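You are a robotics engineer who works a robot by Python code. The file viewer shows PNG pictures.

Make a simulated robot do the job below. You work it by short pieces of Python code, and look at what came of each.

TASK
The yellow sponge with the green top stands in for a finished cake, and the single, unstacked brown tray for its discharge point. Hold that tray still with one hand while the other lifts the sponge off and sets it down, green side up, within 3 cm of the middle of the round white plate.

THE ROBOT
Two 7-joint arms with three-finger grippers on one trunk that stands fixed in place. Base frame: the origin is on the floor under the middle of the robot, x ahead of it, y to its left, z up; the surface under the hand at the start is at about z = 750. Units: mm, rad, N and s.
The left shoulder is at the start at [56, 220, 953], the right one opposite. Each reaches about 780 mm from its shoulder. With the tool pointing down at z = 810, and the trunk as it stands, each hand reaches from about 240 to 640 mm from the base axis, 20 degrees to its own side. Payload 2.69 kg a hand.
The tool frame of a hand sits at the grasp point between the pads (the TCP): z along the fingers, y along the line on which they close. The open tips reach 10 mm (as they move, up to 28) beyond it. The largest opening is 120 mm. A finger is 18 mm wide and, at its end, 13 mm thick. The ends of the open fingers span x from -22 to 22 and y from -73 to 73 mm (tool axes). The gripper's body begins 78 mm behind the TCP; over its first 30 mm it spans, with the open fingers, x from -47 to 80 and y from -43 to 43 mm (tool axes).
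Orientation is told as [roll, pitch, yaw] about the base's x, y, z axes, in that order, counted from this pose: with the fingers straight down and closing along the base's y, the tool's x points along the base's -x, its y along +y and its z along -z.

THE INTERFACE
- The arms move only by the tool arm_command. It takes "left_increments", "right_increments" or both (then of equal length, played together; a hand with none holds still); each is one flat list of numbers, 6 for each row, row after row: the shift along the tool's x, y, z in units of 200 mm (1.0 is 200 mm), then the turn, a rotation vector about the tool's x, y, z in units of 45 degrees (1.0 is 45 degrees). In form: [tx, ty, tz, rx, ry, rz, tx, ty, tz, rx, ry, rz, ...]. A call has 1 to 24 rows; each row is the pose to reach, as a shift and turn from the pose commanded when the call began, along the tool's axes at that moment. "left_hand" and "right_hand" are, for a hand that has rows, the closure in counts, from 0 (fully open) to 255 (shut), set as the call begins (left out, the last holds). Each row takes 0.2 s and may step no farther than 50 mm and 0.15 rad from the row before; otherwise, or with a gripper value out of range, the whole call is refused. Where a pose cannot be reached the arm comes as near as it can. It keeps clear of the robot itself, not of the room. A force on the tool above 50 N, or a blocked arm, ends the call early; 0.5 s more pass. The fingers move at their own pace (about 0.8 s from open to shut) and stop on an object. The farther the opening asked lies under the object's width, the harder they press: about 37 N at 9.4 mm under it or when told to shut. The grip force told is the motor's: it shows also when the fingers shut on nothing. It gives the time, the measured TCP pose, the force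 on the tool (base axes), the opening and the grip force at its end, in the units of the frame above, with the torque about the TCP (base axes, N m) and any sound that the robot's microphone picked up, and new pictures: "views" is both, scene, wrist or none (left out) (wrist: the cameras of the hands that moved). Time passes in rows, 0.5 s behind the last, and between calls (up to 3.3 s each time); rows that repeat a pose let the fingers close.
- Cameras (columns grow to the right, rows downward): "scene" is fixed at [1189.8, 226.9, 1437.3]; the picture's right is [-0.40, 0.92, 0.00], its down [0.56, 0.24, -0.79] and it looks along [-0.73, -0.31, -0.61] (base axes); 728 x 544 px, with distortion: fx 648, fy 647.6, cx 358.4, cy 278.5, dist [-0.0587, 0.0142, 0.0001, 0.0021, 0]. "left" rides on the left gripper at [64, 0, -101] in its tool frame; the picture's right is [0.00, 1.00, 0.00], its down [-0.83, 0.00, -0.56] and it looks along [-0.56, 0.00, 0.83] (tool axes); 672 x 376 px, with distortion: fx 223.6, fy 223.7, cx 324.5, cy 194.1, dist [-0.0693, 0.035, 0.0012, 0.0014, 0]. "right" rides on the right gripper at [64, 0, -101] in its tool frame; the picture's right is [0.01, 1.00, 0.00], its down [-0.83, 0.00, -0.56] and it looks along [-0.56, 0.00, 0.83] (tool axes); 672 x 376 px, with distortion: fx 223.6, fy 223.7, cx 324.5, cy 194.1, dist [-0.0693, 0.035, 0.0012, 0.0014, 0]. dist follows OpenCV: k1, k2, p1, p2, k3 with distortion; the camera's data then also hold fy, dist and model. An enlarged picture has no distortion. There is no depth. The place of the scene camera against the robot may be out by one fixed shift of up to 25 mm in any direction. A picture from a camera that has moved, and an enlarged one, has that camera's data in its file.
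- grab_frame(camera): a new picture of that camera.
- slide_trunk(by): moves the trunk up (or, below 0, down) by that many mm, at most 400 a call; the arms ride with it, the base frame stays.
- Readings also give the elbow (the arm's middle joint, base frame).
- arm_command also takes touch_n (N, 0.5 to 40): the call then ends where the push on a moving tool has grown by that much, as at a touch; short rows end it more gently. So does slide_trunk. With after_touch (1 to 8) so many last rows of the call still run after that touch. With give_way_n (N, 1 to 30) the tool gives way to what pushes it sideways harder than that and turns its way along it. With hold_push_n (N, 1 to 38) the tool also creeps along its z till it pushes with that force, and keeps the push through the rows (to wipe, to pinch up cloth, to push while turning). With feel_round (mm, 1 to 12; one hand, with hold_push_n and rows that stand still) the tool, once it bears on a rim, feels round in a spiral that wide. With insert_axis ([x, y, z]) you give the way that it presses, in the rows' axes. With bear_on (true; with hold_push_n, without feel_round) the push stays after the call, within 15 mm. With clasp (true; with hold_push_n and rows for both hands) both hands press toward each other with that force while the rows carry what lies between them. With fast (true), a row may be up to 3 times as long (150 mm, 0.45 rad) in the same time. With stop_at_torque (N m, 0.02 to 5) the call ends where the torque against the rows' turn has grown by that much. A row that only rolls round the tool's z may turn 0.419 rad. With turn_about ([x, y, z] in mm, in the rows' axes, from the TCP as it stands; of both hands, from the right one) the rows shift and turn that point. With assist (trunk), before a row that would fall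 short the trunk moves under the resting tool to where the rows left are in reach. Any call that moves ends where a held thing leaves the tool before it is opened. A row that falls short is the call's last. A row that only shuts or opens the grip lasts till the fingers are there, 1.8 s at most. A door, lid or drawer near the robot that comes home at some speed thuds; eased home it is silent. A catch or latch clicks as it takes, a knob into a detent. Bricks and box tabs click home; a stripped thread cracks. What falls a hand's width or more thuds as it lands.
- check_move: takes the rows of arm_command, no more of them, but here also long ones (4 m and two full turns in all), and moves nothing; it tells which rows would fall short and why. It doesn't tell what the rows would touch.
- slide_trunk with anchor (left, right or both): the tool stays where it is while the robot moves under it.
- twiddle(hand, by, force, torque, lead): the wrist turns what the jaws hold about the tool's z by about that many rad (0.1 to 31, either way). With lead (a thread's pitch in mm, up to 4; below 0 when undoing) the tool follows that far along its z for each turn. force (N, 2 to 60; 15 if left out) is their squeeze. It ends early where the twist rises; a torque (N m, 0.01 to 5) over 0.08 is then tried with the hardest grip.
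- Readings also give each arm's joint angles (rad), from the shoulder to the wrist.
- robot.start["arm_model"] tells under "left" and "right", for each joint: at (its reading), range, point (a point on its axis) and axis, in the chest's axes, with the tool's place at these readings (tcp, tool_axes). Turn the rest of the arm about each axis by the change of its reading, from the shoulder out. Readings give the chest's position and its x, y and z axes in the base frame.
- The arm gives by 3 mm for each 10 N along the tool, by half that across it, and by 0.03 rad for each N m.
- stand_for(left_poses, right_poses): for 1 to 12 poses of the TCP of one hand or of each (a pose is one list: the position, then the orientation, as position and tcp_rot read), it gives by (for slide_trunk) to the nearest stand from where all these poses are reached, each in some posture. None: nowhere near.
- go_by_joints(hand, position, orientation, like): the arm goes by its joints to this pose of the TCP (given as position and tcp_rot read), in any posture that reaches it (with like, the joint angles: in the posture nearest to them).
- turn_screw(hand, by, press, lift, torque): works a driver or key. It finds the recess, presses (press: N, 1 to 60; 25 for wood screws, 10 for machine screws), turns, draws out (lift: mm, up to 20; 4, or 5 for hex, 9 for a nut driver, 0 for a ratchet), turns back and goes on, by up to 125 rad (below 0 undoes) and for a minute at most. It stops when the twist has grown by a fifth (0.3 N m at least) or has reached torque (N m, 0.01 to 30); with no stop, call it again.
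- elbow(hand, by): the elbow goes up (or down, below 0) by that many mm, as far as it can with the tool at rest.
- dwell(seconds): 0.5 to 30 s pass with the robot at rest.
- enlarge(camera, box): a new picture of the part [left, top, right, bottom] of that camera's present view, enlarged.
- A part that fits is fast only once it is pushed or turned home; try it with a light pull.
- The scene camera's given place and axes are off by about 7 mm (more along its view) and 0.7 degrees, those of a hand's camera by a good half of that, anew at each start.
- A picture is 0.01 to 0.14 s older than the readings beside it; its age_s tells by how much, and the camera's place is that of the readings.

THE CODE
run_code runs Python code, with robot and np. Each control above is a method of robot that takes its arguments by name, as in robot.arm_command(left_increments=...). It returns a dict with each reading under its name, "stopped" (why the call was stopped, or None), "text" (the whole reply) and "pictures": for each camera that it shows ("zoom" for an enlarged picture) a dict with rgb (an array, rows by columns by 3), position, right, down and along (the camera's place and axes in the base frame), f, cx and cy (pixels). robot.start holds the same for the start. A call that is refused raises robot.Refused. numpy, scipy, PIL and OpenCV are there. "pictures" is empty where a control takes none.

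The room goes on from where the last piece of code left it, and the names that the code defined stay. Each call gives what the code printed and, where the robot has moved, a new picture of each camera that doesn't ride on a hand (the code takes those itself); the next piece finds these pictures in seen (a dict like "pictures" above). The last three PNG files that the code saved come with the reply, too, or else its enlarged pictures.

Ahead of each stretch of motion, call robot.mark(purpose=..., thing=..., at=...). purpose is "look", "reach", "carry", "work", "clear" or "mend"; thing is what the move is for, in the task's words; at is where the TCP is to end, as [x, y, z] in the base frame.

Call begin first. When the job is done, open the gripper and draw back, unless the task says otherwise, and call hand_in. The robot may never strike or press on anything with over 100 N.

Request:
begin()

```text
The code runs in /workdir/runs/start0.
time_s: 0.0
left_position: [417.1, 197.5, 1065.7]
left_tcp_rot: [0.0, -0.004, 0.003]
left_contact_force: [-0.5, 0.6, 0.6]
left_moment: [0.0, -0.02, -0.03]
left_gripper_width: 120.0
left_grasp_force: 0.2
left_joint angles: [2.96, 0.52, 1.3, 1.218, -0.901, -2.011, 0.745]
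left_elbow: [229.3, 342.2, 1152.4]
right_position: [365.4, -177.4, 1028.9]
right_tcp_rot: [0.002, 0.001, -0.001]
right_contact_force: [0.2, -0.1, 0.4]
right_moment: [-0.02, 0.01, 0.0]
right_gripper_width: 120.1
right_grasp_force: 0.1
right_joint angles: [2.96, 0.656, 1.389, 1.6, -0.843, -1.911, 1.011]
right_elbow: [214.7, -375.1, 1141.0]
trunk travel left (down, up): [-325.0, 113.0]
chest position: [38.3, -0.6, 962.9]
chest axes: [[0.8792, 0.0003, -0.4765], [-0.0004, 1.0, 0.0], [0.4765, 0.0002, 0.8792]]
at 0 s; pictures: scene
```

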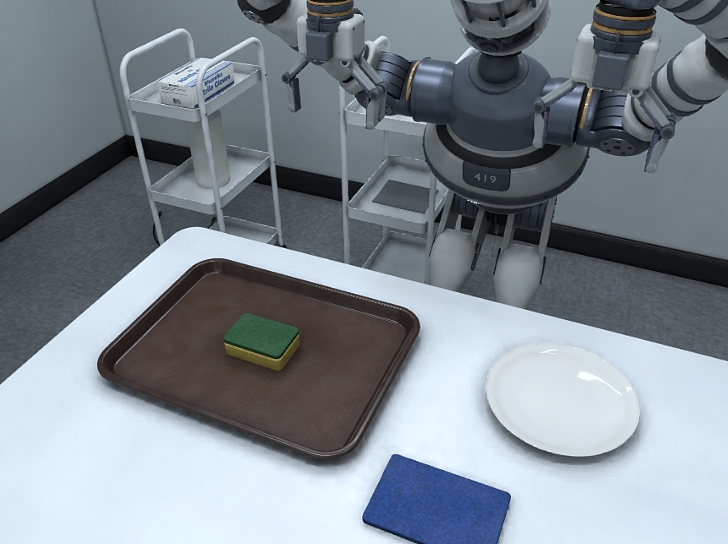

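```python
import numpy as np, cv2
from PIL import Image
print(robot.start.keys())
print({k:v for k,v in robot.start['pictures']['scene'].items() if k!='rgb'})
print(robot.start['arm_model'])
L=robot.grab_frame(camera='left'); R=robot.grab_frame(camera='right')
print(L['text'])
for n,d in (('left',L),('right',R)):
    p=d['pictures'][n]
    print({k:v for k,v in p.items() if k!='rgb'})
    Image.fromarray(p['rgb']).resize((1344,752),Image.LANCZOS).save(n+'0.png')
S=robot.start['pictures']['scene']
Image.fromarray(S['rgb']).resize((1456,1088),Image.LANCZOS).save('scene0.png')
```

```text
dict_keys(['stopped', 'text', 'time_s', 'left_position', 'left_tcp_rot', 'left_contact_force', 'left_moment', 'left_gripper_width', 'left_grasp_force', 'left_joint angles', 'left_elbow', 'right_position', 'right_tcp_rot', 'right_contact_force', 'right_moment', 'right_gripper_width', 'right_grasp_force', 'right_joint angles', 'right_elbow', 'trunk travel left (down, up)', 'chest position', 'chest axes', 'pictures', 'arm_model'])
{'position': array([1189.8,  226.9, 1437.3]), 'right': array([-0.3964,  0.9181,  0.    ]), 'down': array([ 0.559 ,  0.2413, -0.7933]), 'along': array([-0.7283, -0.3144, -0.6088]), 'f': 648.0, 'cx': 358.4, 'cy': 278.5, 'fy': 647.6, 'dist': array([-0.0587,  0.0142,  0.0001,  0.0021,  0.    ]), 'model': 'radial', 'age_s': 0.058}
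{'left': {'at': [2.96008, 0.52028, 1.30097, 1.21737, -0.90007, -2.0101, 0.74526], 'range': [[-1.15192, 2.96706], [-0.40143, 2.56563], [-2.56563, 2.56563], [0.03491, 2.51327], [-2.86234, 2.86234], [-2.00713, 2.00713], [-3.00197, 3.00197]], 'point': [[20.0, 154.2, 0.0], [20.0, 220.2, 0.0], [33.7, 263.6, 74.6], [75.5, 341.3, 260.5], [109.1, 310.0, 338.6], [178.8, 198.0, 465.1], [205.1, 198.0, 416.8]], 'axis': [[0.0, -1.0, 0.0], [-0.9836, 0.0, 0.1806], [-0.1567, -0.4971, -0.8534], [0.9241, 0.2313, -0.3044], [-0.3814, 0.6126, -0.6923], [-0.595, -0.7358, -0.3233], [-0.4781, 0.0007, 0.8783]], 'slides': [False, False, False, False, False, False, False], 'tcp': [284.1, 197.9, 271.5], 'tool_axes': [[-0.8783, -0.0013, -0.4781], [-0.0008, 1.0, -0.0012], [0.4781, -0.0007, -0.8783]]}, 'right': {'at': [2.96008, 0.65589, 1.38893, 1.59994, -0.84212, -1.91131, 1.00985], 'range': [[-1.15192, 2.96706], [-0.40143, 2.56563], [-2.56563, 2.56563], [0.03491, 2.51327], [-2.86234, 2.86234], [-2.00713, 2.00713], [-3.00197, 3.00197]], 'point': [[20.0, -154.2, 0.0], [20.0, -220.2, 0.0], [32.5, -273.5, 68.1], [69.8, -375.7, 242.8], [98.3, -323.8, 311.2], [149.9, -178.2, 408.9], [176.1, -178.1, 360.6]], 'axis': [[0.0, -1.0, 0.0], [0.9836, 0.0, -0.1806], [0.1431, -0.6098, 0.7795], [-0.9474, 0.1434, 0.2861], [0.282, 0.7969, 0.5343], [0.7438, -0.5333, 0.4029], [0.477, 0.0013, -0.8789]], 'slides': [False, False, False, False, False, False, False], 'tcp': [255.0, -177.9, 215.2], 'tool_axes': [[-0.8789, 0.0015, -0.477], [0.0007, 1.0, 0.0019], [0.477, 0.0013, -0.8789]]}}
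taken
{'position': array([ 354.3,  198.4, 1166.7]), 'right': array([ 2.6e-03,  1.0e+00, -1.0e-04]), 'down': array([ 0.8315, -0.0021,  0.5556]), 'along': array([ 0.5556, -0.0016, -0.8315]), 'f': 223.6, 'cx': 324.5, 'cy': 194.1, 'fy': 223.7, 'dist': array([-0.0693,  0.035 ,  0.0012,  0.0014,  0.    ]), 'model': 'radial', 'age_s': 0.039}
{'position': array([ 301.9, -178.9, 1132.2]), 'right': array([-0.0038,  1.    ,  0.0011]), 'down': array([0.8309, 0.0026, 0.5564]), 'along': array([ 0.5564,  0.003 , -0.8309]), 'f': 223.6, 'cx': 324.5, 'cy': 194.1, 'fy': 223.7, 'dist': array([-0.0693,  0.035 ,  0.0012,  0.0014,  0.    ]), 'model': 'radial', 'age_s': 0.038}
at 0 s; pictures: left0.png, right0.png, scene0.png
```

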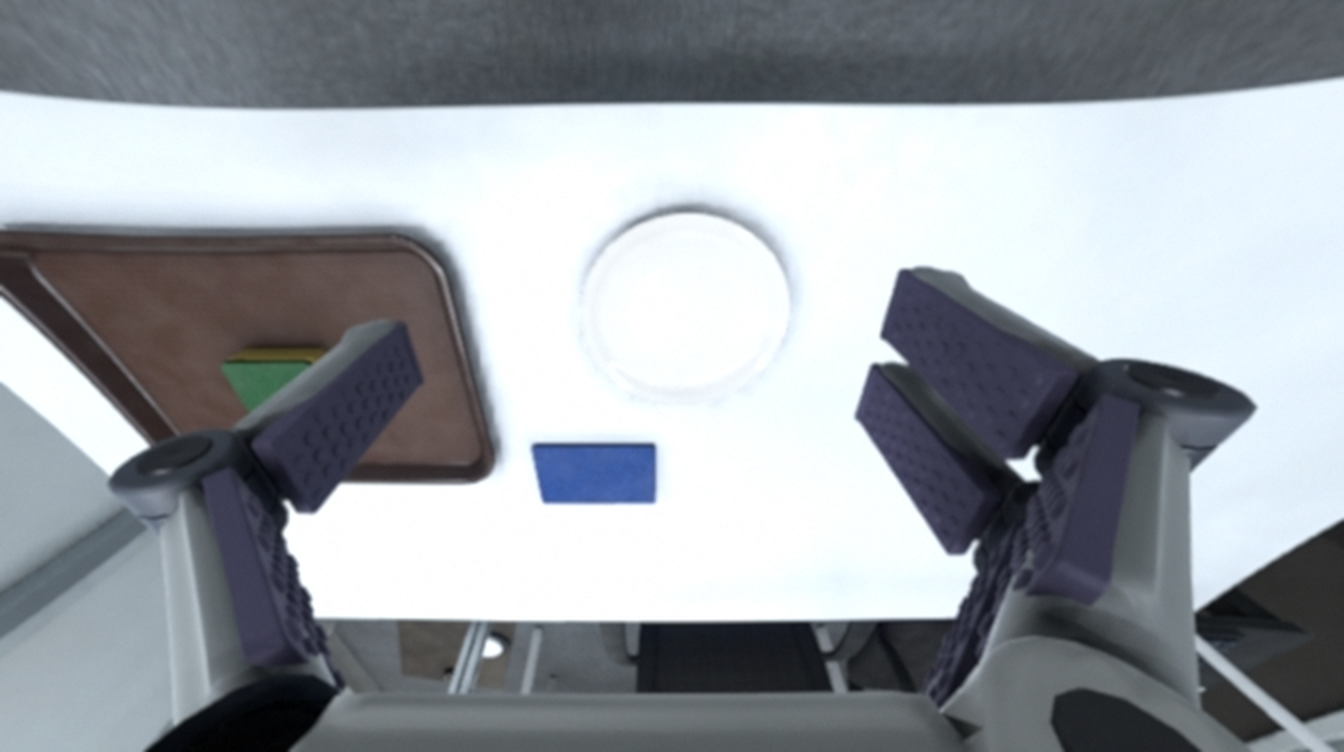

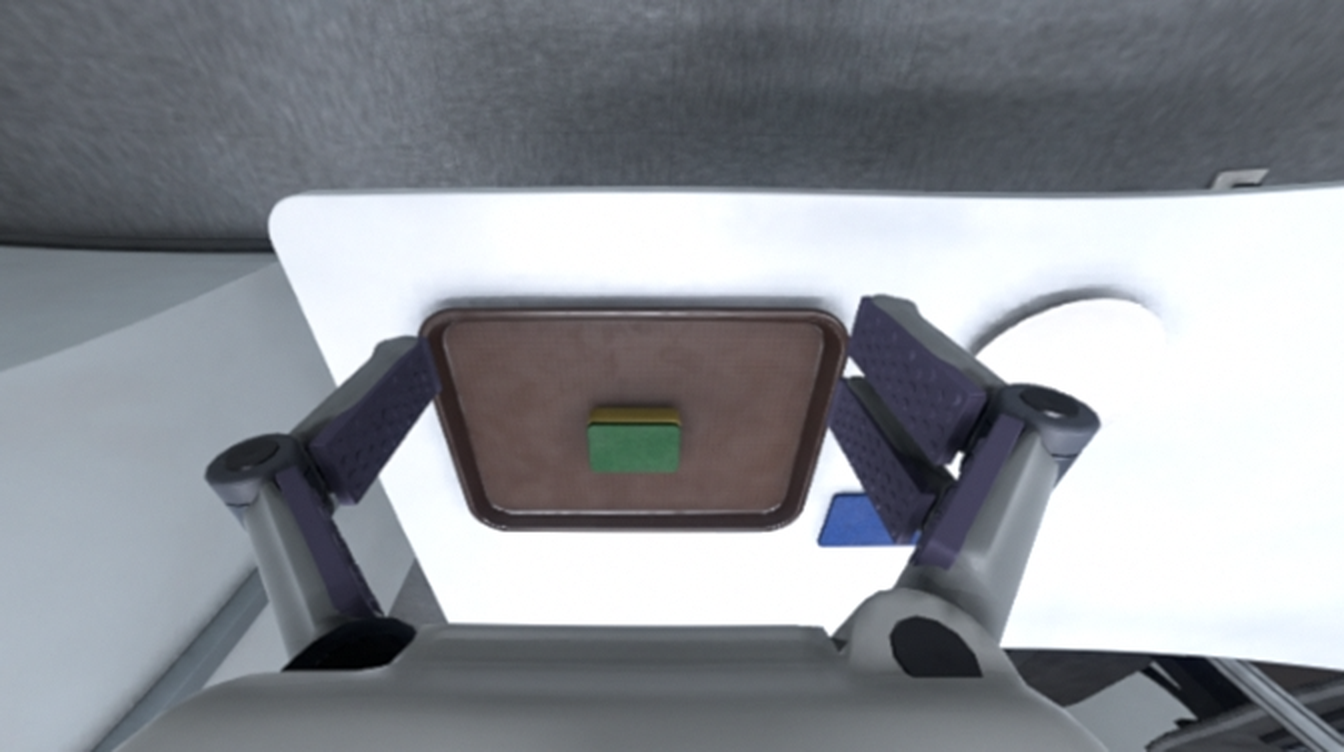

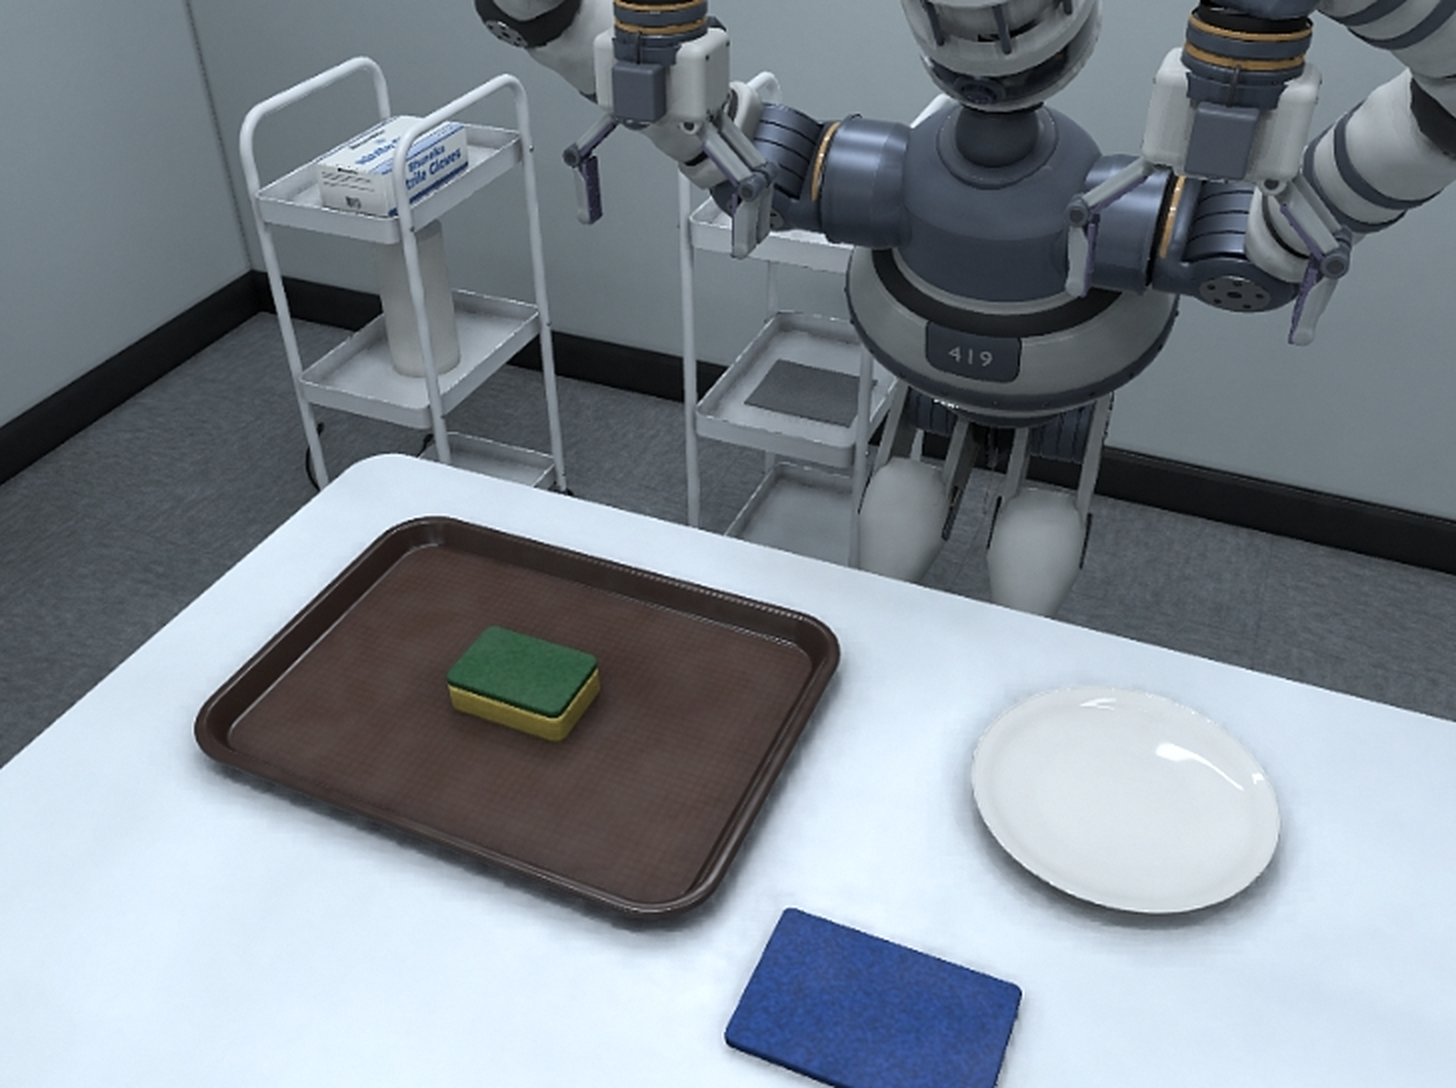

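```python
def zoom(cam,box,name=None):
    z=robot.enlarge(camera=cam,box=box)['pictures']['zoom']
    if name: Image.fromarray(z['rgb']).save(name+'.png')
    return z
def ray(c,u,v):
    K=np.array([[c['f'],0,c['cx']],[0,c.get('fy',c['f']),c['cy']],[0,0,1.]])
    d=c.get('dist',None)
    if d is None: d=np.zeros(5)
    p=cv2.undistortPointsIter(np.array([[[u,v]]],float),K,np.array(d,float),None,None,(3,100,1e-9))[0,0]
    r=c['along']+p[0]*c['right']+p[1]*c['down']
    return np.array(c['position'],float), r/np.linalg.norm(r)
def onz(c,u,v,z):
    o,r=ray(c,u,v); return o+r*(z-o[2])/r[2]
def proj(c,P):
    P=np.atleast_2d(P)-c['position']
    q=np.stack([P@c['right'],P@c['down'],P@c['along']],1)
    K=np.array([[c['f'],0,c['cx']],[0,c.get('fy',c['f']),c['cy']],[0,0,1.]])
    d=c.get('dist',None)
    if d is None: d=np.zeros(5)
    return cv2.projectPoints(q,np.zeros(3),np.zeros(3),K,np.array(d,float))[0][:,0]
def tri(*obs):
    A=np.zeros((3,3));b=np.zeros(3);rs=[]
    for c,u,v in obs:
        o,r=ray(c,u,v);M=np.eye(3)-np.outer(r,r);A+=M;b+=M@o;rs.append((o,r))
    P=np.linalg.solve(A,b)
    return P,[round(float(np.linalg.norm(np.cross(P-o,r))),1) for o,r in rs]
np.set_printoptions(precision=1,suppress=True)
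CL0=L['pictures']['left'];CR0=R['pictures']['right']
zs=zoom('scene',[200,290,330,390],'zs'); zr=zoom('right',[270,180,370,255],'zr'); zl=zoom('left',[90,155,190,230],'zl')
for z in (zs,zr,zl): print(z['rgb'].shape,{k:v for k,v in z.items() if k!='rgb'})
```

```text
(543, 728, 3) {'position': array([1189.8,  226.9, 1437.3]), 'right': array([-0.4,  0.9,  0. ]), 'down': array([ 0.6,  0.2, -0.8]), 'along': array([-0.7, -0.3, -0.6]), 'f': 3491.8, 'cx': 870.4, 'cy': -62.3, 'age_s': 0.058}
(378, 672, 3) {'position': array([ 301.9, -178.9, 1132.2]), 'right': array([-0.,  1.,  0.]), 'down': array([0.8, 0. , 0.6]), 'along': array([ 0.6,  0. , -0.8]), 'f': 1118.1, 'cx': 359.2, 'cy': 70.6, 'age_s': 0.038}
(378, 672, 3) {'position': array([ 354.3,  198.4, 1166.7]), 'right': array([ 0.,  1., -0.]), 'down': array([ 0.8, -0. ,  0.6]), 'along': array([ 0.6, -0. , -0.8]), 'f': 1084.6, 'cx': 1260.9, 'cy': 198.4, 'age_s': 0.039}
at 0 s; pictures: zs.png, zr.png, zl.png
```

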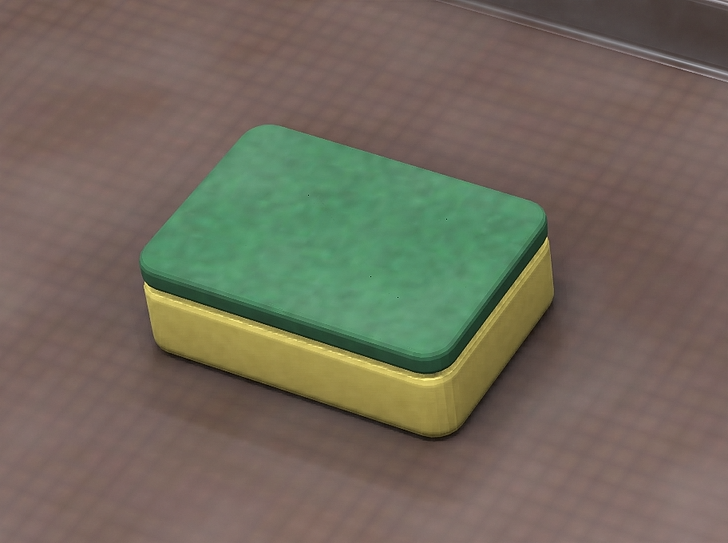

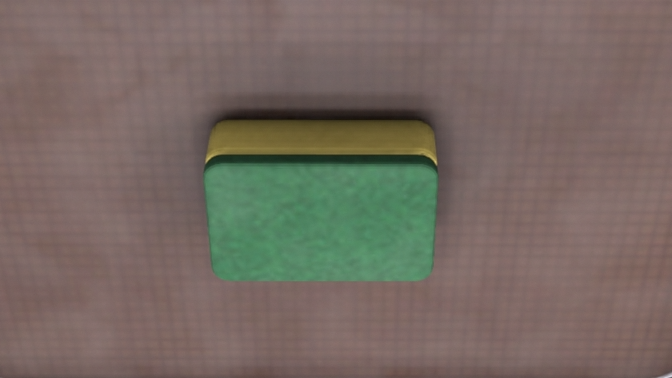

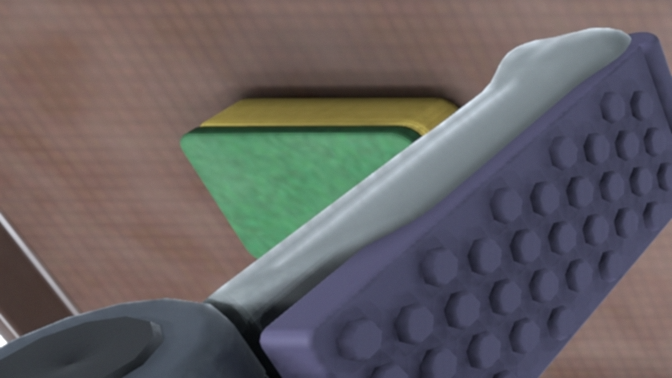

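```python
s=[(257,118),(556,205),(441,367),(131,268)]
r=[(203,163),(439,163),(432,281),(212,281)]
for a,b in zip(s,r):
    print(tri((zs,*a),(zr,*b)))
print(tri((zl,174,132),(zr,*r[0])), tri((zl,174,132),(zs,*s[0])))
zp=zoom('scene',[470,325,660,470],'zp'); zpl=zoom('left',[270,95,420,210],'zpl'); zt=zoom('right',[190,140,440,280],'zt')
```

```text
(array([ 567.9, -234.2,  796. ]), [3.4, 3.4])
(array([ 567.5, -141.9,  795.2]), [5.5, 5.5])
(array([ 632.6, -141.9,  792.2]), [5.4, 5.4])
(array([ 632.3, -235.2,  793.2]), [3.7, 3.7])
(array([ 573.1, -238.1,  790.8]), [0.7, 0.7]) (array([ 568.8, -230. ,  796.9]), [0.3, 0.3])
at 0 s; pictures: zp.png, zpl.png, zt.png
```

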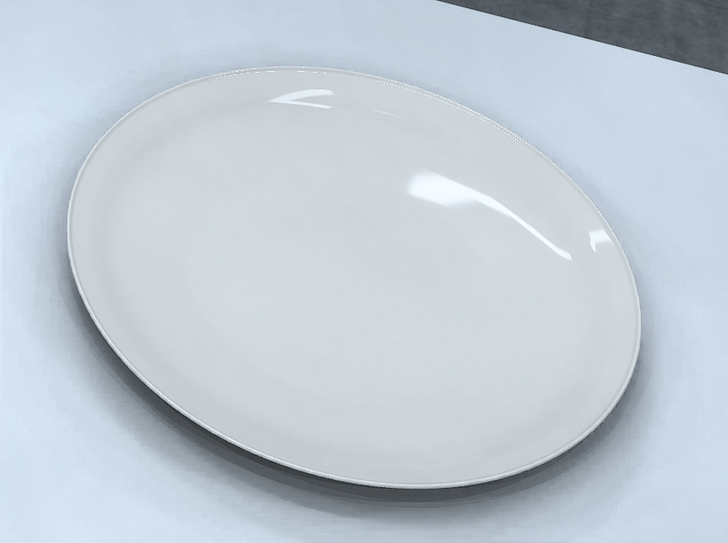

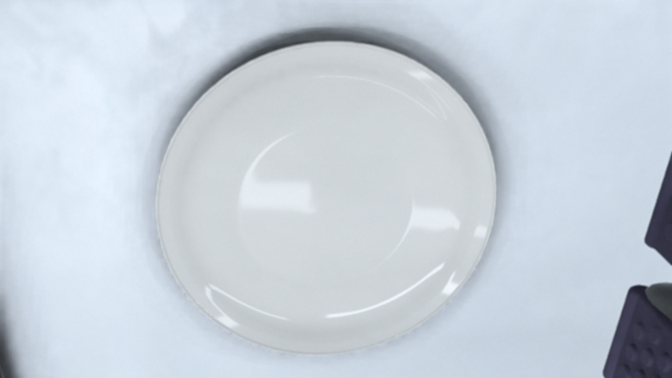

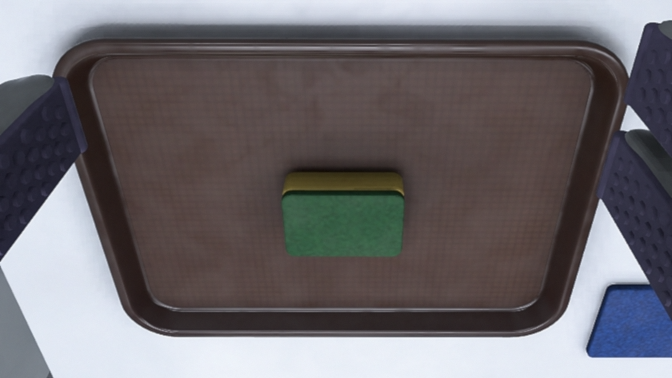

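```python
ps=[(68,225),(80,170),(125,115),(200,78),(280,66),(370,76),(470,108),(560,168),(620,245),(641,320),(628,380),(580,439),(500,477),(410,488),(300,469),(200,424),(110,344),(78,285)]
pl=[(156,205),(168,145),(205,91),(260,55),(330,41),(400,54),(455,91),(486,140),(496,195),(483,255),(440,312),(380,344),(315,354),(250,341),(195,303),(165,255)]
def circ(P):
    A=np.c_[2*P[:,:2],np.ones(len(P))];b=(P[:,:2]**2).sum(1)
    x=np.linalg.lstsq(A,b,rcond=None)[0];r=np.sqrt(x[2]+x[0]**2+x[1]**2)
    return x[:2],round(r,1),round(np.std(np.linalg.norm(P[:,:2]-x[:2],axis=1)),2)
for z in (750,760,770,780,790):
    print(z,circ(np.array([onz(zp,*p,z) for p in ps])),circ(np.array([onz(zpl,*p,z) for p in pl])))
zb=zoom('scene',[345,430,525,544],'zb'); zbl=zoom('left',[240,200,350,270],'zbl'); zbr=zoom('right',[380,225,480,290],'zbr')
```

```text
750 (array([501.6, 243.9]), np.float64(106.8), np.float64(0.76)) (array([550.7, 233.7]), np.float64(106.9), np.float64(0.5))
760 (array([511.7, 243.6]), np.float64(105.2), np.float64(0.75)) (array([546. , 232.9]), np.float64(104.3), np.float64(0.49))
770 (array([521.7, 243.4]), np.float64(103.7), np.float64(0.74)) (array([541.3, 232. ]), np.float64(101.7), np.float64(0.48))
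780 (array([531.7, 243.1]), np.float64(102.1), np.float64(0.72)) (array([536.5, 231.2]), np.float64(99.2), np.float64(0.47))
790 (array([541.7, 242.9]), np.float64(100.6), np.float64(0.71)) (array([531.8, 230.3]), np.float64(96.6), np.float64(0.46))
at 0 s; pictures: zb.png, zbl.png, zbr.png
```

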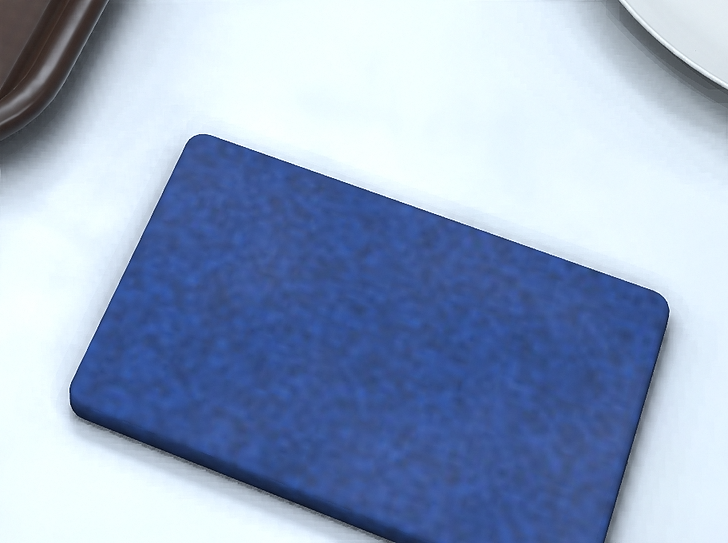

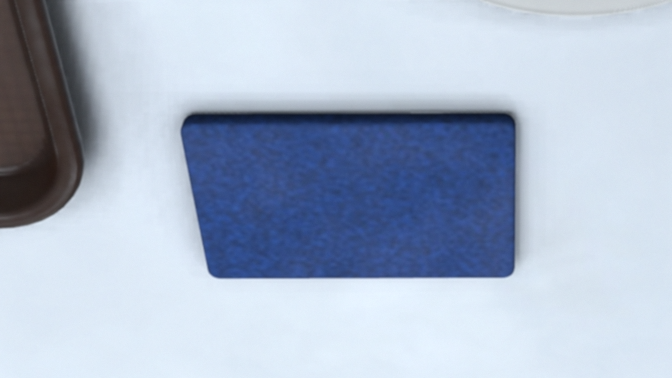

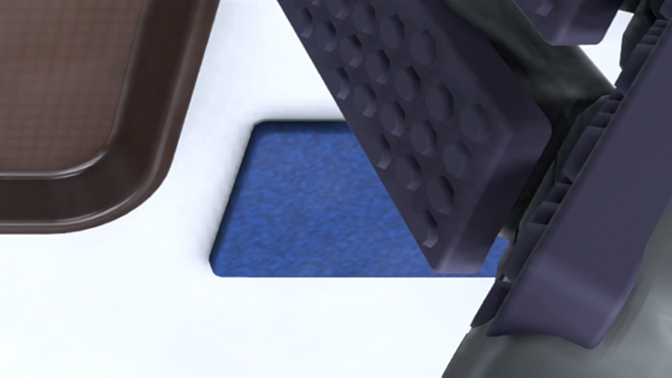

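```python
print('pad near -y',tri((zbl,180,123),(zbr,257,130)),tri((zbl,180,123),(zb,193,131)))
print('pad far -y',tri((zbl,210,278),(zbr,212,277)),tri((zbl,210,278),(zb,66,398)))
print('pad near +y',tri((zbl,515,123),(zb,672,296)))
for z in (760,770,780):
    print(z)
    for n,p in dict(nearrimL=(110,38),nearrimR=(570,39),farL=(180,337),farR=(500,337),left1=(75,165),left2=(118,290),right1=(620,130),right2=(570,290),flN=(300,57),flF=(300,309),flL=(110,170),flR=(575,170)).items():
        print('  ',n,onz(zt,*p,z))
zt1=zoom('scene',[85,245,265,400],'zt1'); zt2=zoom('scene',[270,280,450,470],'zt2'); zt3=zoom('right',[200,140,290,220],'zt3')
```

```text
pad near -y (array([716. ,  52.2, 751.9]), [0.4, 0.4]) (array([702.4,  60.8, 767.4]), [3.2, 3.2])
pad far -y (array([815.5,  53.1, 754.8]), [1.2, 1.2]) (array([803. ,  60.3, 766.6]), [3.3, 3.3])
pad near +y (array([702.9, 210.6, 767.8]), [4.7, 4.7])
760
   nearrimL [ 463.2 -350.   760. ]
   nearrimR [462.9 -36.9 760. ]
   farL [ 776.2 -355.6  760. ]
   farR [775.4 -42.8 760. ]
   left1 [ 569.6 -402.4  760. ]
   left2 [ 710.2 -401.   760. ]
   right1 [536.   15.3 760. ]
   right2 [709.1  12.4 760. ]
   flN [ 476.9 -221.6  760. ]
   flF [ 735.4 -236.1  760. ]
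   flL [ 574.3 -376.3  760. ]
   flR [573.2 -10.9 760. ]
770
   nearrimL [ 458.9 -345.4  770. ]
   nearrimR [458.6 -40.7 770. ]
   farL [ 763.4 -350.9  770. ]
   farR [762.7 -46.5 770. ]
   left1 [ 562.4 -396.4  770. ]
   left2 [ 699.2 -395.1  770. ]
   right1 [529.7  10.1 770. ]
   right2 [698.1   7.3 770. ]
   flN [ 472.2 -220.5  770. ]
   flF [ 723.8 -234.6  770. ]
   flL [ 567. -371.  770.]
   flR [566.  -15.4 770. ]
780
   nearrimL [ 454.5 -340.8  780. ]
   nearrimR [454.2 -44.6 780. ]
   farL [ 750.7 -346.1  780. ]
   farR [750.  -50.1 780. ]
   left1 [ 555.2 -390.4  780. ]
   left2 [ 688.2 -389.1  780. ]
   right1 [523.4   4.9 780. ]
   right2 [687.2   2.2 780. ]
   flN [ 467.5 -219.3  780. ]
   flF [ 712.1 -233.   780. ]
   flL [ 559.7 -365.7  780. ]
   flR [558.7 -19.9 780. ]
at 0 s; pictures: zt1.png, zt2.png, zt3.png
```

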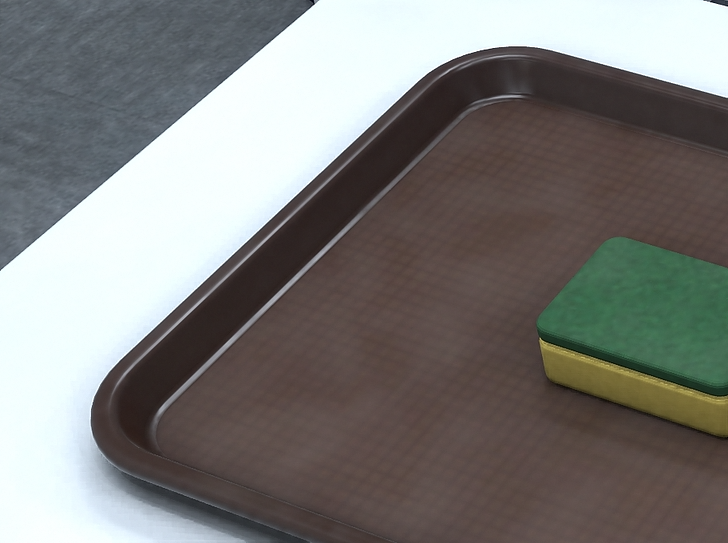

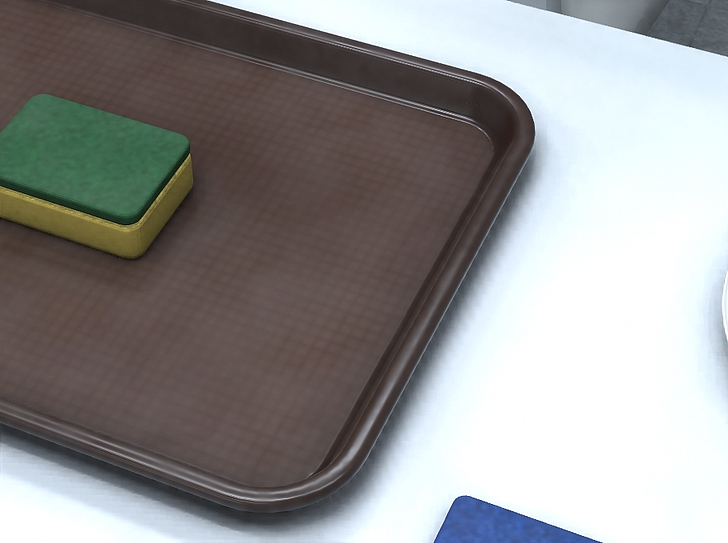

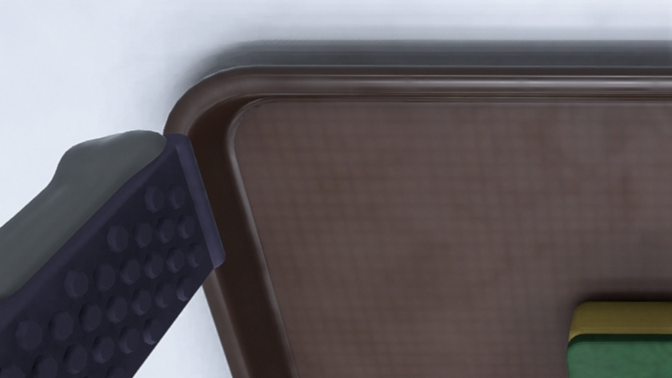

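```python
from scipy.spatial.transform import Rotation as Rot
R0=np.diag([-1.,1.,-1.])
def RM(rpy): return Rot.from_euler('xyz',rpy).as_matrix()@R0
def RPY(M): return Rot.from_matrix(M@R0.T).as_euler('xyz')
np.set_printoptions(precision=3,suppress=True)
def sf(l=None,r=None):
    kw={}
    if l is not None: kw['left_poses']=[list(map(float,p)) for p in l]
    if r is not None: kw['right_poses']=[list(map(float,p)) for p in r]
    return robot.stand_for(**kw)
d=np.radians
print(sf([[603,-192,775,0,0,0]]))
for yaw in (0,-90,90):
    for lean in (0,15,30,45):
        # lean about closing axis
        rp=[0,-d(lean) if yaw<=0 else d(lean),d(yaw)]
        print(yaw,lean,RM(rp)[:,2],sf([[603,-192,775,*rp]])['text'])
```

```text
{'stopped': None, 'text': 'by: None', 'by': None, 'pictures': {}}
0 0 [ 0.  0. -1.] by: None
0 15 [ 0.259  0.    -0.966] by: None
0 30 [ 0.5    0.    -0.866] by: None
0 45 [ 0.707  0.    -0.707] by: None
-90 0 [ 0.  0. -1.] by: None
-90 15 [ 0.    -0.259 -0.966] by: None
-90 30 [ 0.    -0.5   -0.866] by: None
-90 45 [ 0.    -0.707 -0.707] by: None
90 0 [ 0.  0. -1.] by: None
90 15 [-0.    -0.259 -0.966] by: None
90 30 [-0.    -0.5   -0.866] by: None
90 45 [-0.    -0.707 -0.707] by: None
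at 0 s; pictures: scene
```

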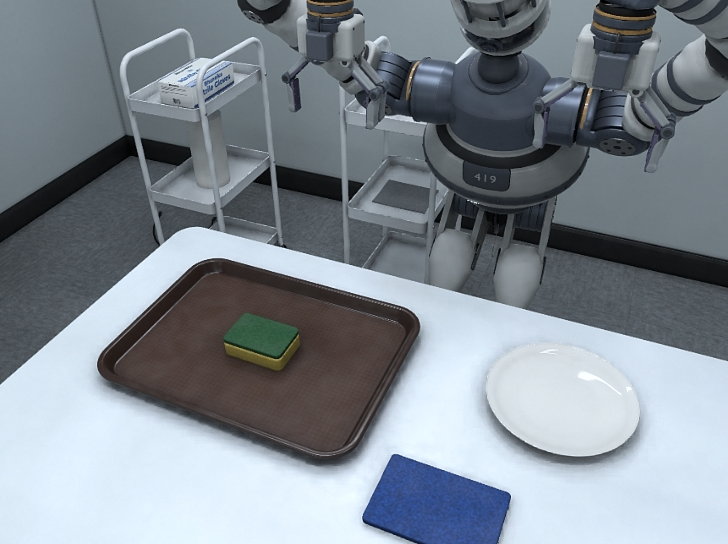

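```python
def leanR(az,lean,yaw):
    # tool yawed by yaw, then tilted so that fingers point toward azimuth az
    ax=np.array([np.sin(d(az)),-np.cos(d(az)),0])
    return Rot.from_rotvec(ax*d(lean)).as_matrix()@RM([0,0,d(yaw)])
for lean in (30,40,50,60,70):
    M=leanR(-37,lean,-37)
    print('L sponge',lean,M[:,2],sf([[603,-192,775,*RPY(M)]])['text'])
for lean in (0,10,20,30,40,50,60):
    M=leanR(0,lean,0)
    print('R sponge',lean,sf(None,[[603,-192,775,*RPY(M)]])['text'])
for lean in (0,10,20,30,40,50,60):
    M=leanR(43,lean,43)
    print('R plate',lean,sf(None,[[541,232,780,*RPY(M)]])['text'])
```

```text
L sponge 30 [ 0.399 -0.301 -0.866] by: None
L sponge 40 [ 0.513 -0.387 -0.766] by: None
L sponge 50 [ 0.612 -0.461 -0.643] by: -100.0
L sponge 60 [ 0.692 -0.521 -0.5  ] by: -100.0
L sponge 70 [ 0.75  -0.566 -0.342] by: -200.0
R sponge 0 by: None
R sponge 10 by: 0.0
R sponge 20 by: 0.0
R sponge 30 by: 0.0
R sponge 40 by: 0.0
R sponge 50 by: 0.0
R sponge 60 by: 0.0
R plate 0 by: None
R plate 10 by: None
R plate 20 by: None
R plate 30 by: None
R plate 40 by: 0.0
R plate 50 by: 0.0
R plate 60 by: -100.0
at 0 s; pictures: scene
```

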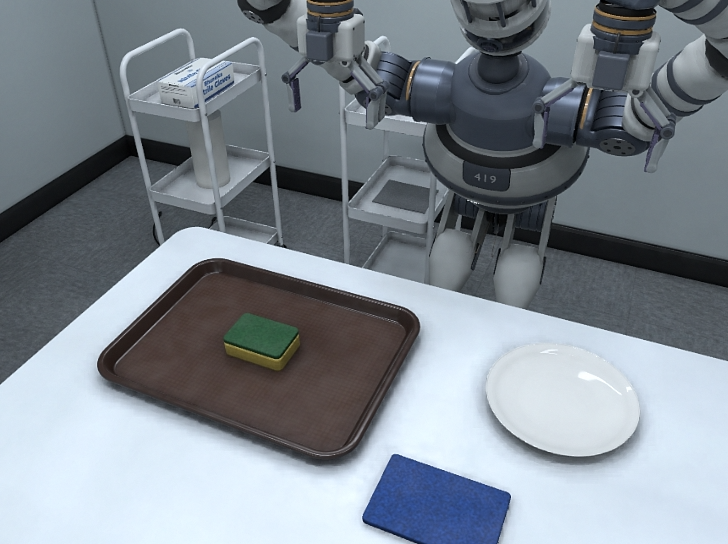

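```python
import time
t=time.time()
for flip in (0,180):
  print('flip',flip)
  for az in (0,-10,-20,-30,-60,-70):
    row=[]
    for lean in (40,45,50,55,60,70):
        M=leanR(az,lean,az+flip)
        P=[592,-192,785] if az>-45 else [603,-170,785]
        row.append(sf([[*P,*RPY(M)]])['by'])
    print(az,row,round(time.time()-t))
```

```text
flip 0
0 [None, None, None, None, None, None] 1
-10 [None, None, None, None, None, None] 2
-20 [None, None, None, None, None, 0.0] 2
-30 [-100.0, 0.0, 0.0, 0.0, 0.0, 0.0] 3
-60 [None, -100.0, -100.0, -100.0, -100.0, -200.0] 4
-70 [None, None, -100.0, -100.0, -100.0, -200.0] 5
flip 180
0 [None, None, None, None, None, None] 6
-10 [None, None, 0.0, 0.0, 0.0, -100.0] 7
-20 [None, 0.0, 0.0, 0.0, 0.0, 0.0] 7
-30 [-100.0, 0.0, 0.0, 0.0, 0.0, 0.0] 8
-60 [None, -100.0, -100.0, -100.0, -100.0, -200.0] 9
-70 [None, None, -100.0, -100.0, -100.0, -200.0] 10
at 0 s; pictures: scene
```

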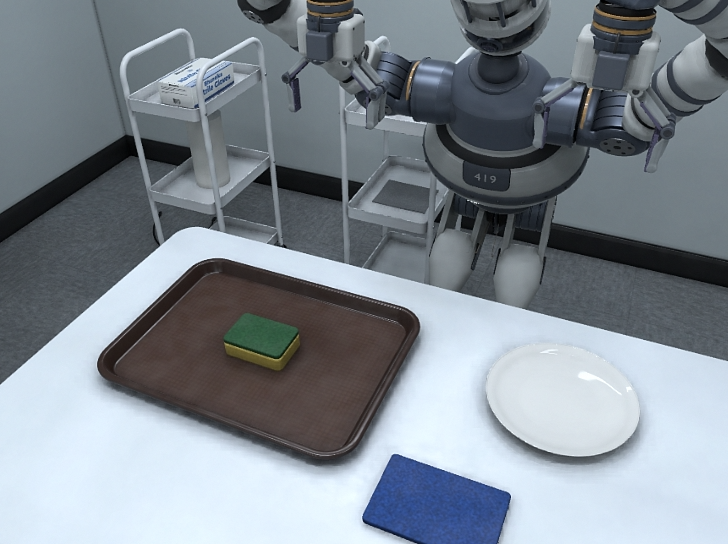

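```python
from scipy.optimize import least_squares
AM=robot.start['arm_model']
CP=np.array(robot.start['chest position']); CA=np.array(robot.start['chest axes']).T  # columns = axes
def fk(side,q,cp=None,ca=None,allp=False):
    cp=CP if cp is None else cp; ca=CA if ca is None else ca
    m=AM[side];Rr=np.eye(3);t=np.zeros(3);pts=[]
    for i in range(7):
        p=np.array(m['point'][i]);a=np.array(m['axis'][i]);a=a/np.linalg.norm(a)
        pts.append(cp+ca@(Rr@p+t))
        Ri=Rot.from_rotvec(a*(q[i]-m['at'][i])).as_matrix()
        t=Rr@(p-Ri@p)+t;Rr=Rr@Ri
    P=cp+ca@(Rr@np.array(m['tcp'])+t);M=ca@Rr@np.array(m['tool_axes']).T
    return (P,M,np.array(pts)) if allp else (P,M)
qL0=np.array(robot.start['left_joint angles']);qR0=np.array(robot.start['right_joint angles'])
print(fk('left',qL0,allp=True))
def ik(side,P,M,q0,w=0.5,mar=0.0):
    rg=np.array(AM[side]['range']);lo=rg[:,0]+mar;hi=rg[:,1]-mar
    q0=np.clip(q0,lo+1e-4,hi-1e-4)
    def f(q):
        p,m=fk(side,q)
        return np.r_[p-P,200*Rot.from_matrix(m@M.T).as_rotvec(),w*(q-q0)]
    s=least_squares(f,q0,bounds=(lo,hi),max_nfev=80)
    return s.x,np.linalg.norm(s.fun[:3]),np.linalg.norm(s.fun[3:6])/200
rng=np.random.default_rng(0)
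for az,lean,flip in ((0,50,180),(-10,50,180),(-20,45,180),(-20,45,0),(-30,45,0),(-60,45,0)):
    M=leanR(az,lean,az+flip);P=np.array([592,-192,785.]) if az>-45 else np.array([603,-170,785.])
    res=[]
    for k in range(8):
        rg=np.array(AM['left']['range']);q0=rng.uniform(rg[:,0],rg[:,1]) if k else qL0
        q,e,er=ik('left',P,M,q0,w=0.1);res.append((e+200*er,q))
    print(az,lean,flip,'from start',round(res[0][0],1),res[0][1])
    res.sort(key=lambda x:x[0])
    for e,q in res[:3]: print('    ',round(e,1),q,fk('left',q,allp=True)[2][3].round())
```

```text
(array([ 417.348,  197.753, 1065.922]), array([[-1.   , -0.002,  0.001],
       [-0.002,  1.   ,  0.002],
       [-0.001,  0.002, -1.   ]]), array([[  55.822,  153.606,  953.37 ],
       [  55.796,  219.606,  953.37 ],
       [ 103.383,  263.004, 1012.436],
       [ 228.727,  340.707, 1155.949],
       [ 295.534,  309.373, 1208.52 ],
       [ 417.195,  197.333, 1286.31 ],
       [ 417.259,  197.463, 1231.313]]))
0 50 180 from start 23.0 [ 1.987 -0.401  1.571  0.874  0.635  1.273  1.397]
     23.0 [ 1.987 -0.401  1.571  0.874  0.635  1.273  1.397] [312.  80. 933.]
     23.0 [ 1.987 -0.401  1.571  0.874  0.635  1.273  1.397] [312.  80. 933.]
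     23.0 [ 1.987 -0.401  1.571  0.874  0.635  1.273  1.397] [312.  80. 933.]
-10 50 180 from start 0.0 [ 2.074 -0.393  1.434  0.862  0.825  1.128  1.317]
     0.0 [ 2.074 -0.393  1.434  0.862  0.825  1.128  1.317] [314.  82. 951.]
     0.0 [ 1.874 -0.399  1.783  0.862  0.47   1.249  1.145] [310.  81. 910.]
     58.0 [ 1.36  -0.401  2.263  1.202  2.862 -1.281 -2.307] [265.  86. 798.]
-20 45 180 from start 0.0 [ 2.256 -0.356  1.173  0.895  1.278  0.879  1.161]
     0.0 [ 2.342 -0.398  1.008  0.895  1.454  0.784  1.188] [ 309.   85. 1009.]
     0.0 [ 2.347 -0.401  0.996  0.895  1.467  0.777  1.189] [ 309.   84. 1010.]
     0.0 [ 1.858 -0.341  1.888  0.895  0.583  1.205  0.883] [317.  97. 907.]
-20 45 0 from start 0.0 [ 2.316 -0.385  1.058  0.893 -1.741 -0.814  1.18 ]
     0.0 [ 2.316 -0.385  1.058  0.893 -1.741 -0.814  1.18 ] [ 312.   88. 1004.]
     0.0 [ 2.172 -0.331  1.328  0.893 -2.018 -0.963  1.119] [322.  99. 974.]
     0.0 [ 1.999 -0.316  1.636  0.893 -2.315 -1.11   1.003] [323. 102. 937.]
-30 45 0 from start 0.0 [ 2.293 -0.287  1.121  0.969 -1.748 -0.721  0.991]
     0.0 [ 2.293 -0.287  1.121  0.969 -1.748 -0.721  0.991] [ 324.  113. 1002.]
     0.0 [ 1.905 -0.244  1.797  0.969 -2.361 -1.083  0.751] [329. 123. 915.]
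     72.1 [ 2.43  -0.38   0.581  0.834  2.862  0.365  3.002] [ 312.   97. 1025.]
-60 45 0 from start 0.0 [ 2.128 -0.101  1.377  0.845 -1.261 -0.684 -0.186]
     0.0 [ 2.128 -0.101  1.377  0.845 -1.261 -0.684 -0.186] [343. 163. 965.]
     0.0 [ 2.479 -0.401  0.331  0.845  0.571 -0.504 -1.025] [ 309.   97. 1035.]
     0.0 [ 1.804 -0.159  2.122  0.845  1.125  1.036  2.925] [334. 150. 894.]
at 0 s; pictures: none, as the robot has not moved
```

```python
for P in ([603,-165,785],[603,-178,785]):
  print(P)
  for az in (-65,-70,-75,-80,-90):
    row=[]
    for lean in (40,45,50,55,60,70):
        M=leanR(az,lean,az+180)
        row.append(sf([[*P,*RPY(M)]])['by'])
    print(az,row)
for P in ([585,-192,785],[595,-192,785]):
  print(P)
  for az in (-5,-10,-15,-20):
    row=[]
    for lean in (40,43,45,48,50,55):
        M=leanR(az,lean,az+180);M0=leanR(az,lean,az)
        row.append((sf([[*P,*RPY(M)]])['by'],sf([[*P,*RPY(M0)]])['by']))
    print(az,row)
# how far forward a level tool reaches at several heights tells how the chest travels
for z in (1050,950,850,750,650):
    row=[]
    for x in (780,800,820,840,860,880,900):
        row.append(sf([[x,220,z,*RPY(leanR(0,90,0))]])['by'])
    print(z,row)
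```

```text
[603, -165, 785]
-65 [None, -100.0, -100.0, -100.0, -100.0, -200.0]
-70 [None, None, -100.0, -100.0, -100.0, -200.0]
-75 [None, None, None, -100.0, -200.0, -200.0]
-80 [None, None, None, None, -200.0, -200.0]
-90 [None, None, None, None, None, None]
[603, -178, 785]
-65 [None, None, -100.0, -100.0, -100.0, -200.0]
-70 [None, None, None, -100.0, -100.0, -200.0]
-75 [None, None, None, -200.0, -200.0, -200.0]
-80 [None, None, None, None, None, -200.0]
-90 [None, None, None, None, None, None]
[585, -192, 785]
-5 [(None, None), (None, None), (None, None), (None, None), (None, None), (None, None)]
-10 [(None, None), (None, None), (None, None), (0.0, None), (0.0, None), (0.0, None)]
-15 [(None, None), (None, None), (0.0, None), (0.0, None), (0.0, None), (0.0, None)]
-20 [(None, None), (0.0, None), (0.0, None), (0.0, None), (0.0, None), (0.0, None)]
[595, -192, 785]
-5 [(None, None), (None, None), (None, None), (None, None), (None, None), (None, None)]
-10 [(None, None), (None, None), (None, None), (None, None), (None, None), (0.0, None)]
-15 [(None, None), (None, None), (None, None), (0.0, None), (0.0, None), (0.0, None)]
-20 [(None, None), (None, None), (0.0, None), (0.0, None), (0.0, None), (0.0, None)]
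solution.py:74: UserWarning: Gimbal lock detected. Setting third angle to zero since it is not possible to uniquely determine all angles.
1050 [0.0, 0.0, None, None, None, None, None]
950 [-100.0, -100.0, None, None, None, None, None]
850 [-200.0, -200.0, -200.0, -200.0, None, None, None]
750 [-300.0, -300.0, -300.0, -300.0, -300.0, None, None]
650 [-300.0, -300.0, -300.0, -300.0, -300.0, -300.0, None]
at 0 s; pictures: scene
```

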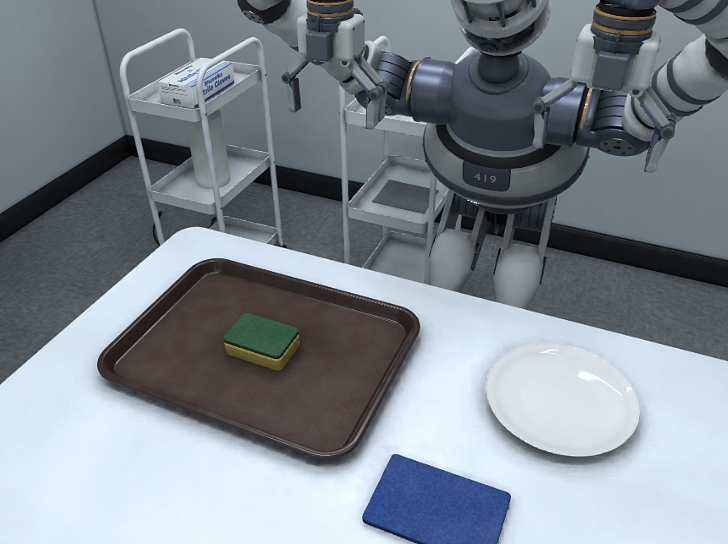

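```python
from scipy.spatial.transform import Slerp
st=robot.start
def pose(s,side): return np.array(s[side+'_position'],float),RM(s[side+'_tcp_rot'])
def rows(P0,M0,poses):
    out=[]
    for P,M in poses:
        out+=list(M0.T@(np.array(P)-P0)/200)+list(Rot.from_matrix(M0.T@M).as_rotvec()/(np.pi/4))
    return [float(x) for x in out]
def steps(P0,M0,poses):
    a=[(P0,M0)]+list(poses)
    return max(np.linalg.norm(np.array(a[i+1][0])-a[i][0]) for i in range(len(poses))),max(Rot.from_matrix(a[i][1].T@a[i+1][1]).magnitude() for i in range(len(poses)))
def trap(n,k=3):
    v=np.minimum(np.minimum(np.arange(1,n+1),np.arange(n,0,-1))/k,1.0);return np.cumsum(v)/v.sum()
def smooth(n):
    t=np.arange(1,n+1)/n;return t*t*(3-2*t)
def bez(pts,s):
    pts=[np.array(p,float) for p in pts]
    while len(pts)>1: pts=[(1-s)*a+s*b for a,b in zip(pts[:-1],pts[1:])]
    return pts[0]
def sl(M0,M1,s): return M0@Rot.from_rotvec(s*Rot.from_matrix(M0.T@M1).as_rotvec()).as_matrix()
PL,ML=pose(st,'left');PR,MR=pose(st,'right')
AZ,LEAN=-14,50
for flip in (180,0):
    MG=leanR(AZ,LEAN,AZ+flip)
    print('rv',Rot.from_matrix(MG@ML.T).as_rotvec())
    PG=np.array([591,-189,787.]);PP=np.array([565,-180,865.])
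    s=trap(24,3)
    lp=[(bez([PL,[520,60,1000],PP],x),sl(ML,MG,x)) for x in s]
    sr=np.r_[smooth(16),np.ones(8)]
    rp=[(bez([PR,[500,-370,980],[535,-386,860]],x),sl(MR,RM([0,0,0]),x)) for x in sr]
    print(steps(PL,ML,lp),steps(PR,MR,rp))
    print(robot.check_move(left_increments=rows(PL,ML,lp),right_increments=rows(PR,MR,rp))['text'])
    lp2=lp[1::2]+[(PG,MG),(PG+[0,0,70],MG),([535,100,860],MG),([530,235,860],MG),([530,235,790],MG)]
    rp2=rp[1::2]+[([535,-386,785],RM([0,0,0]))]*5
    c=robot.check_move(left_increments=rows(PL,ML,lp2),right_increments=rows(PR,MR,rp2));print(c)
```

```text
rv [-1.237  0.15   2.638]
(np.float64(24.673362223665293), 0.13262426477575223) (np.float64(32.48749304269302), 0.0002284816799620536)
left hand would fall short: row 17, 18, 19, 20, 21, 22, 23, 24 (row 17: joint 1, 7 at its end (1 is at the shoulder); short by 17.0 mm and 0.105 rad; the last pose is in reach with the trunk moved by 50.0 mm; with assist the robot looks for a place from which the rows are in reach)
{'stopped': None, 'text': 'left hand would fall short: row 9, 10, 11, 12, 13, 14, 15, 16, 17 (row 9: joint 1, 7 at its end (1 is at the shoulder); short by 41.0 mm and 0.244 rad; another posture of the arm reaches the last pose; with assist the robot looks for a place from which the rows are in reach)', 'left hand would fall short': 'row 9, 10, 11, 12, 13, 14, 15, 16, 17 (row 9: joint 1, 7 at its end (1 is at the shoulder); short by 41.0 mm and 0.244 rad; another posture of the arm reaches the last pose; with assist the robot looks for a place from which the rows are in reach)', 'pictures': {}}
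rv [-0.105 -0.864 -0.232]
(np.float64(24.673362223665293), 0.0409559877259352) (np.float64(32.48749304269302), 0.0002284816799620536)
every row is in reach
{'stopped': None, 'text': "left hand would fall short: row 13 (row 13: the arm would meet the robot's body; short by 30.0 mm and 0.0 rad; another posture of the arm reaches the last pose; with assist the robot looks for a place from which the rows are in reach)", 'left hand would fall short': "row 13 (row 13: the arm would meet the robot's body; short by 30.0 mm and 0.0 rad; another posture of the arm reaches the last pose; with assist the robot looks for a place from which the rows are in reach)", 'pictures': {}}
at 0 s; pictures: scene
```

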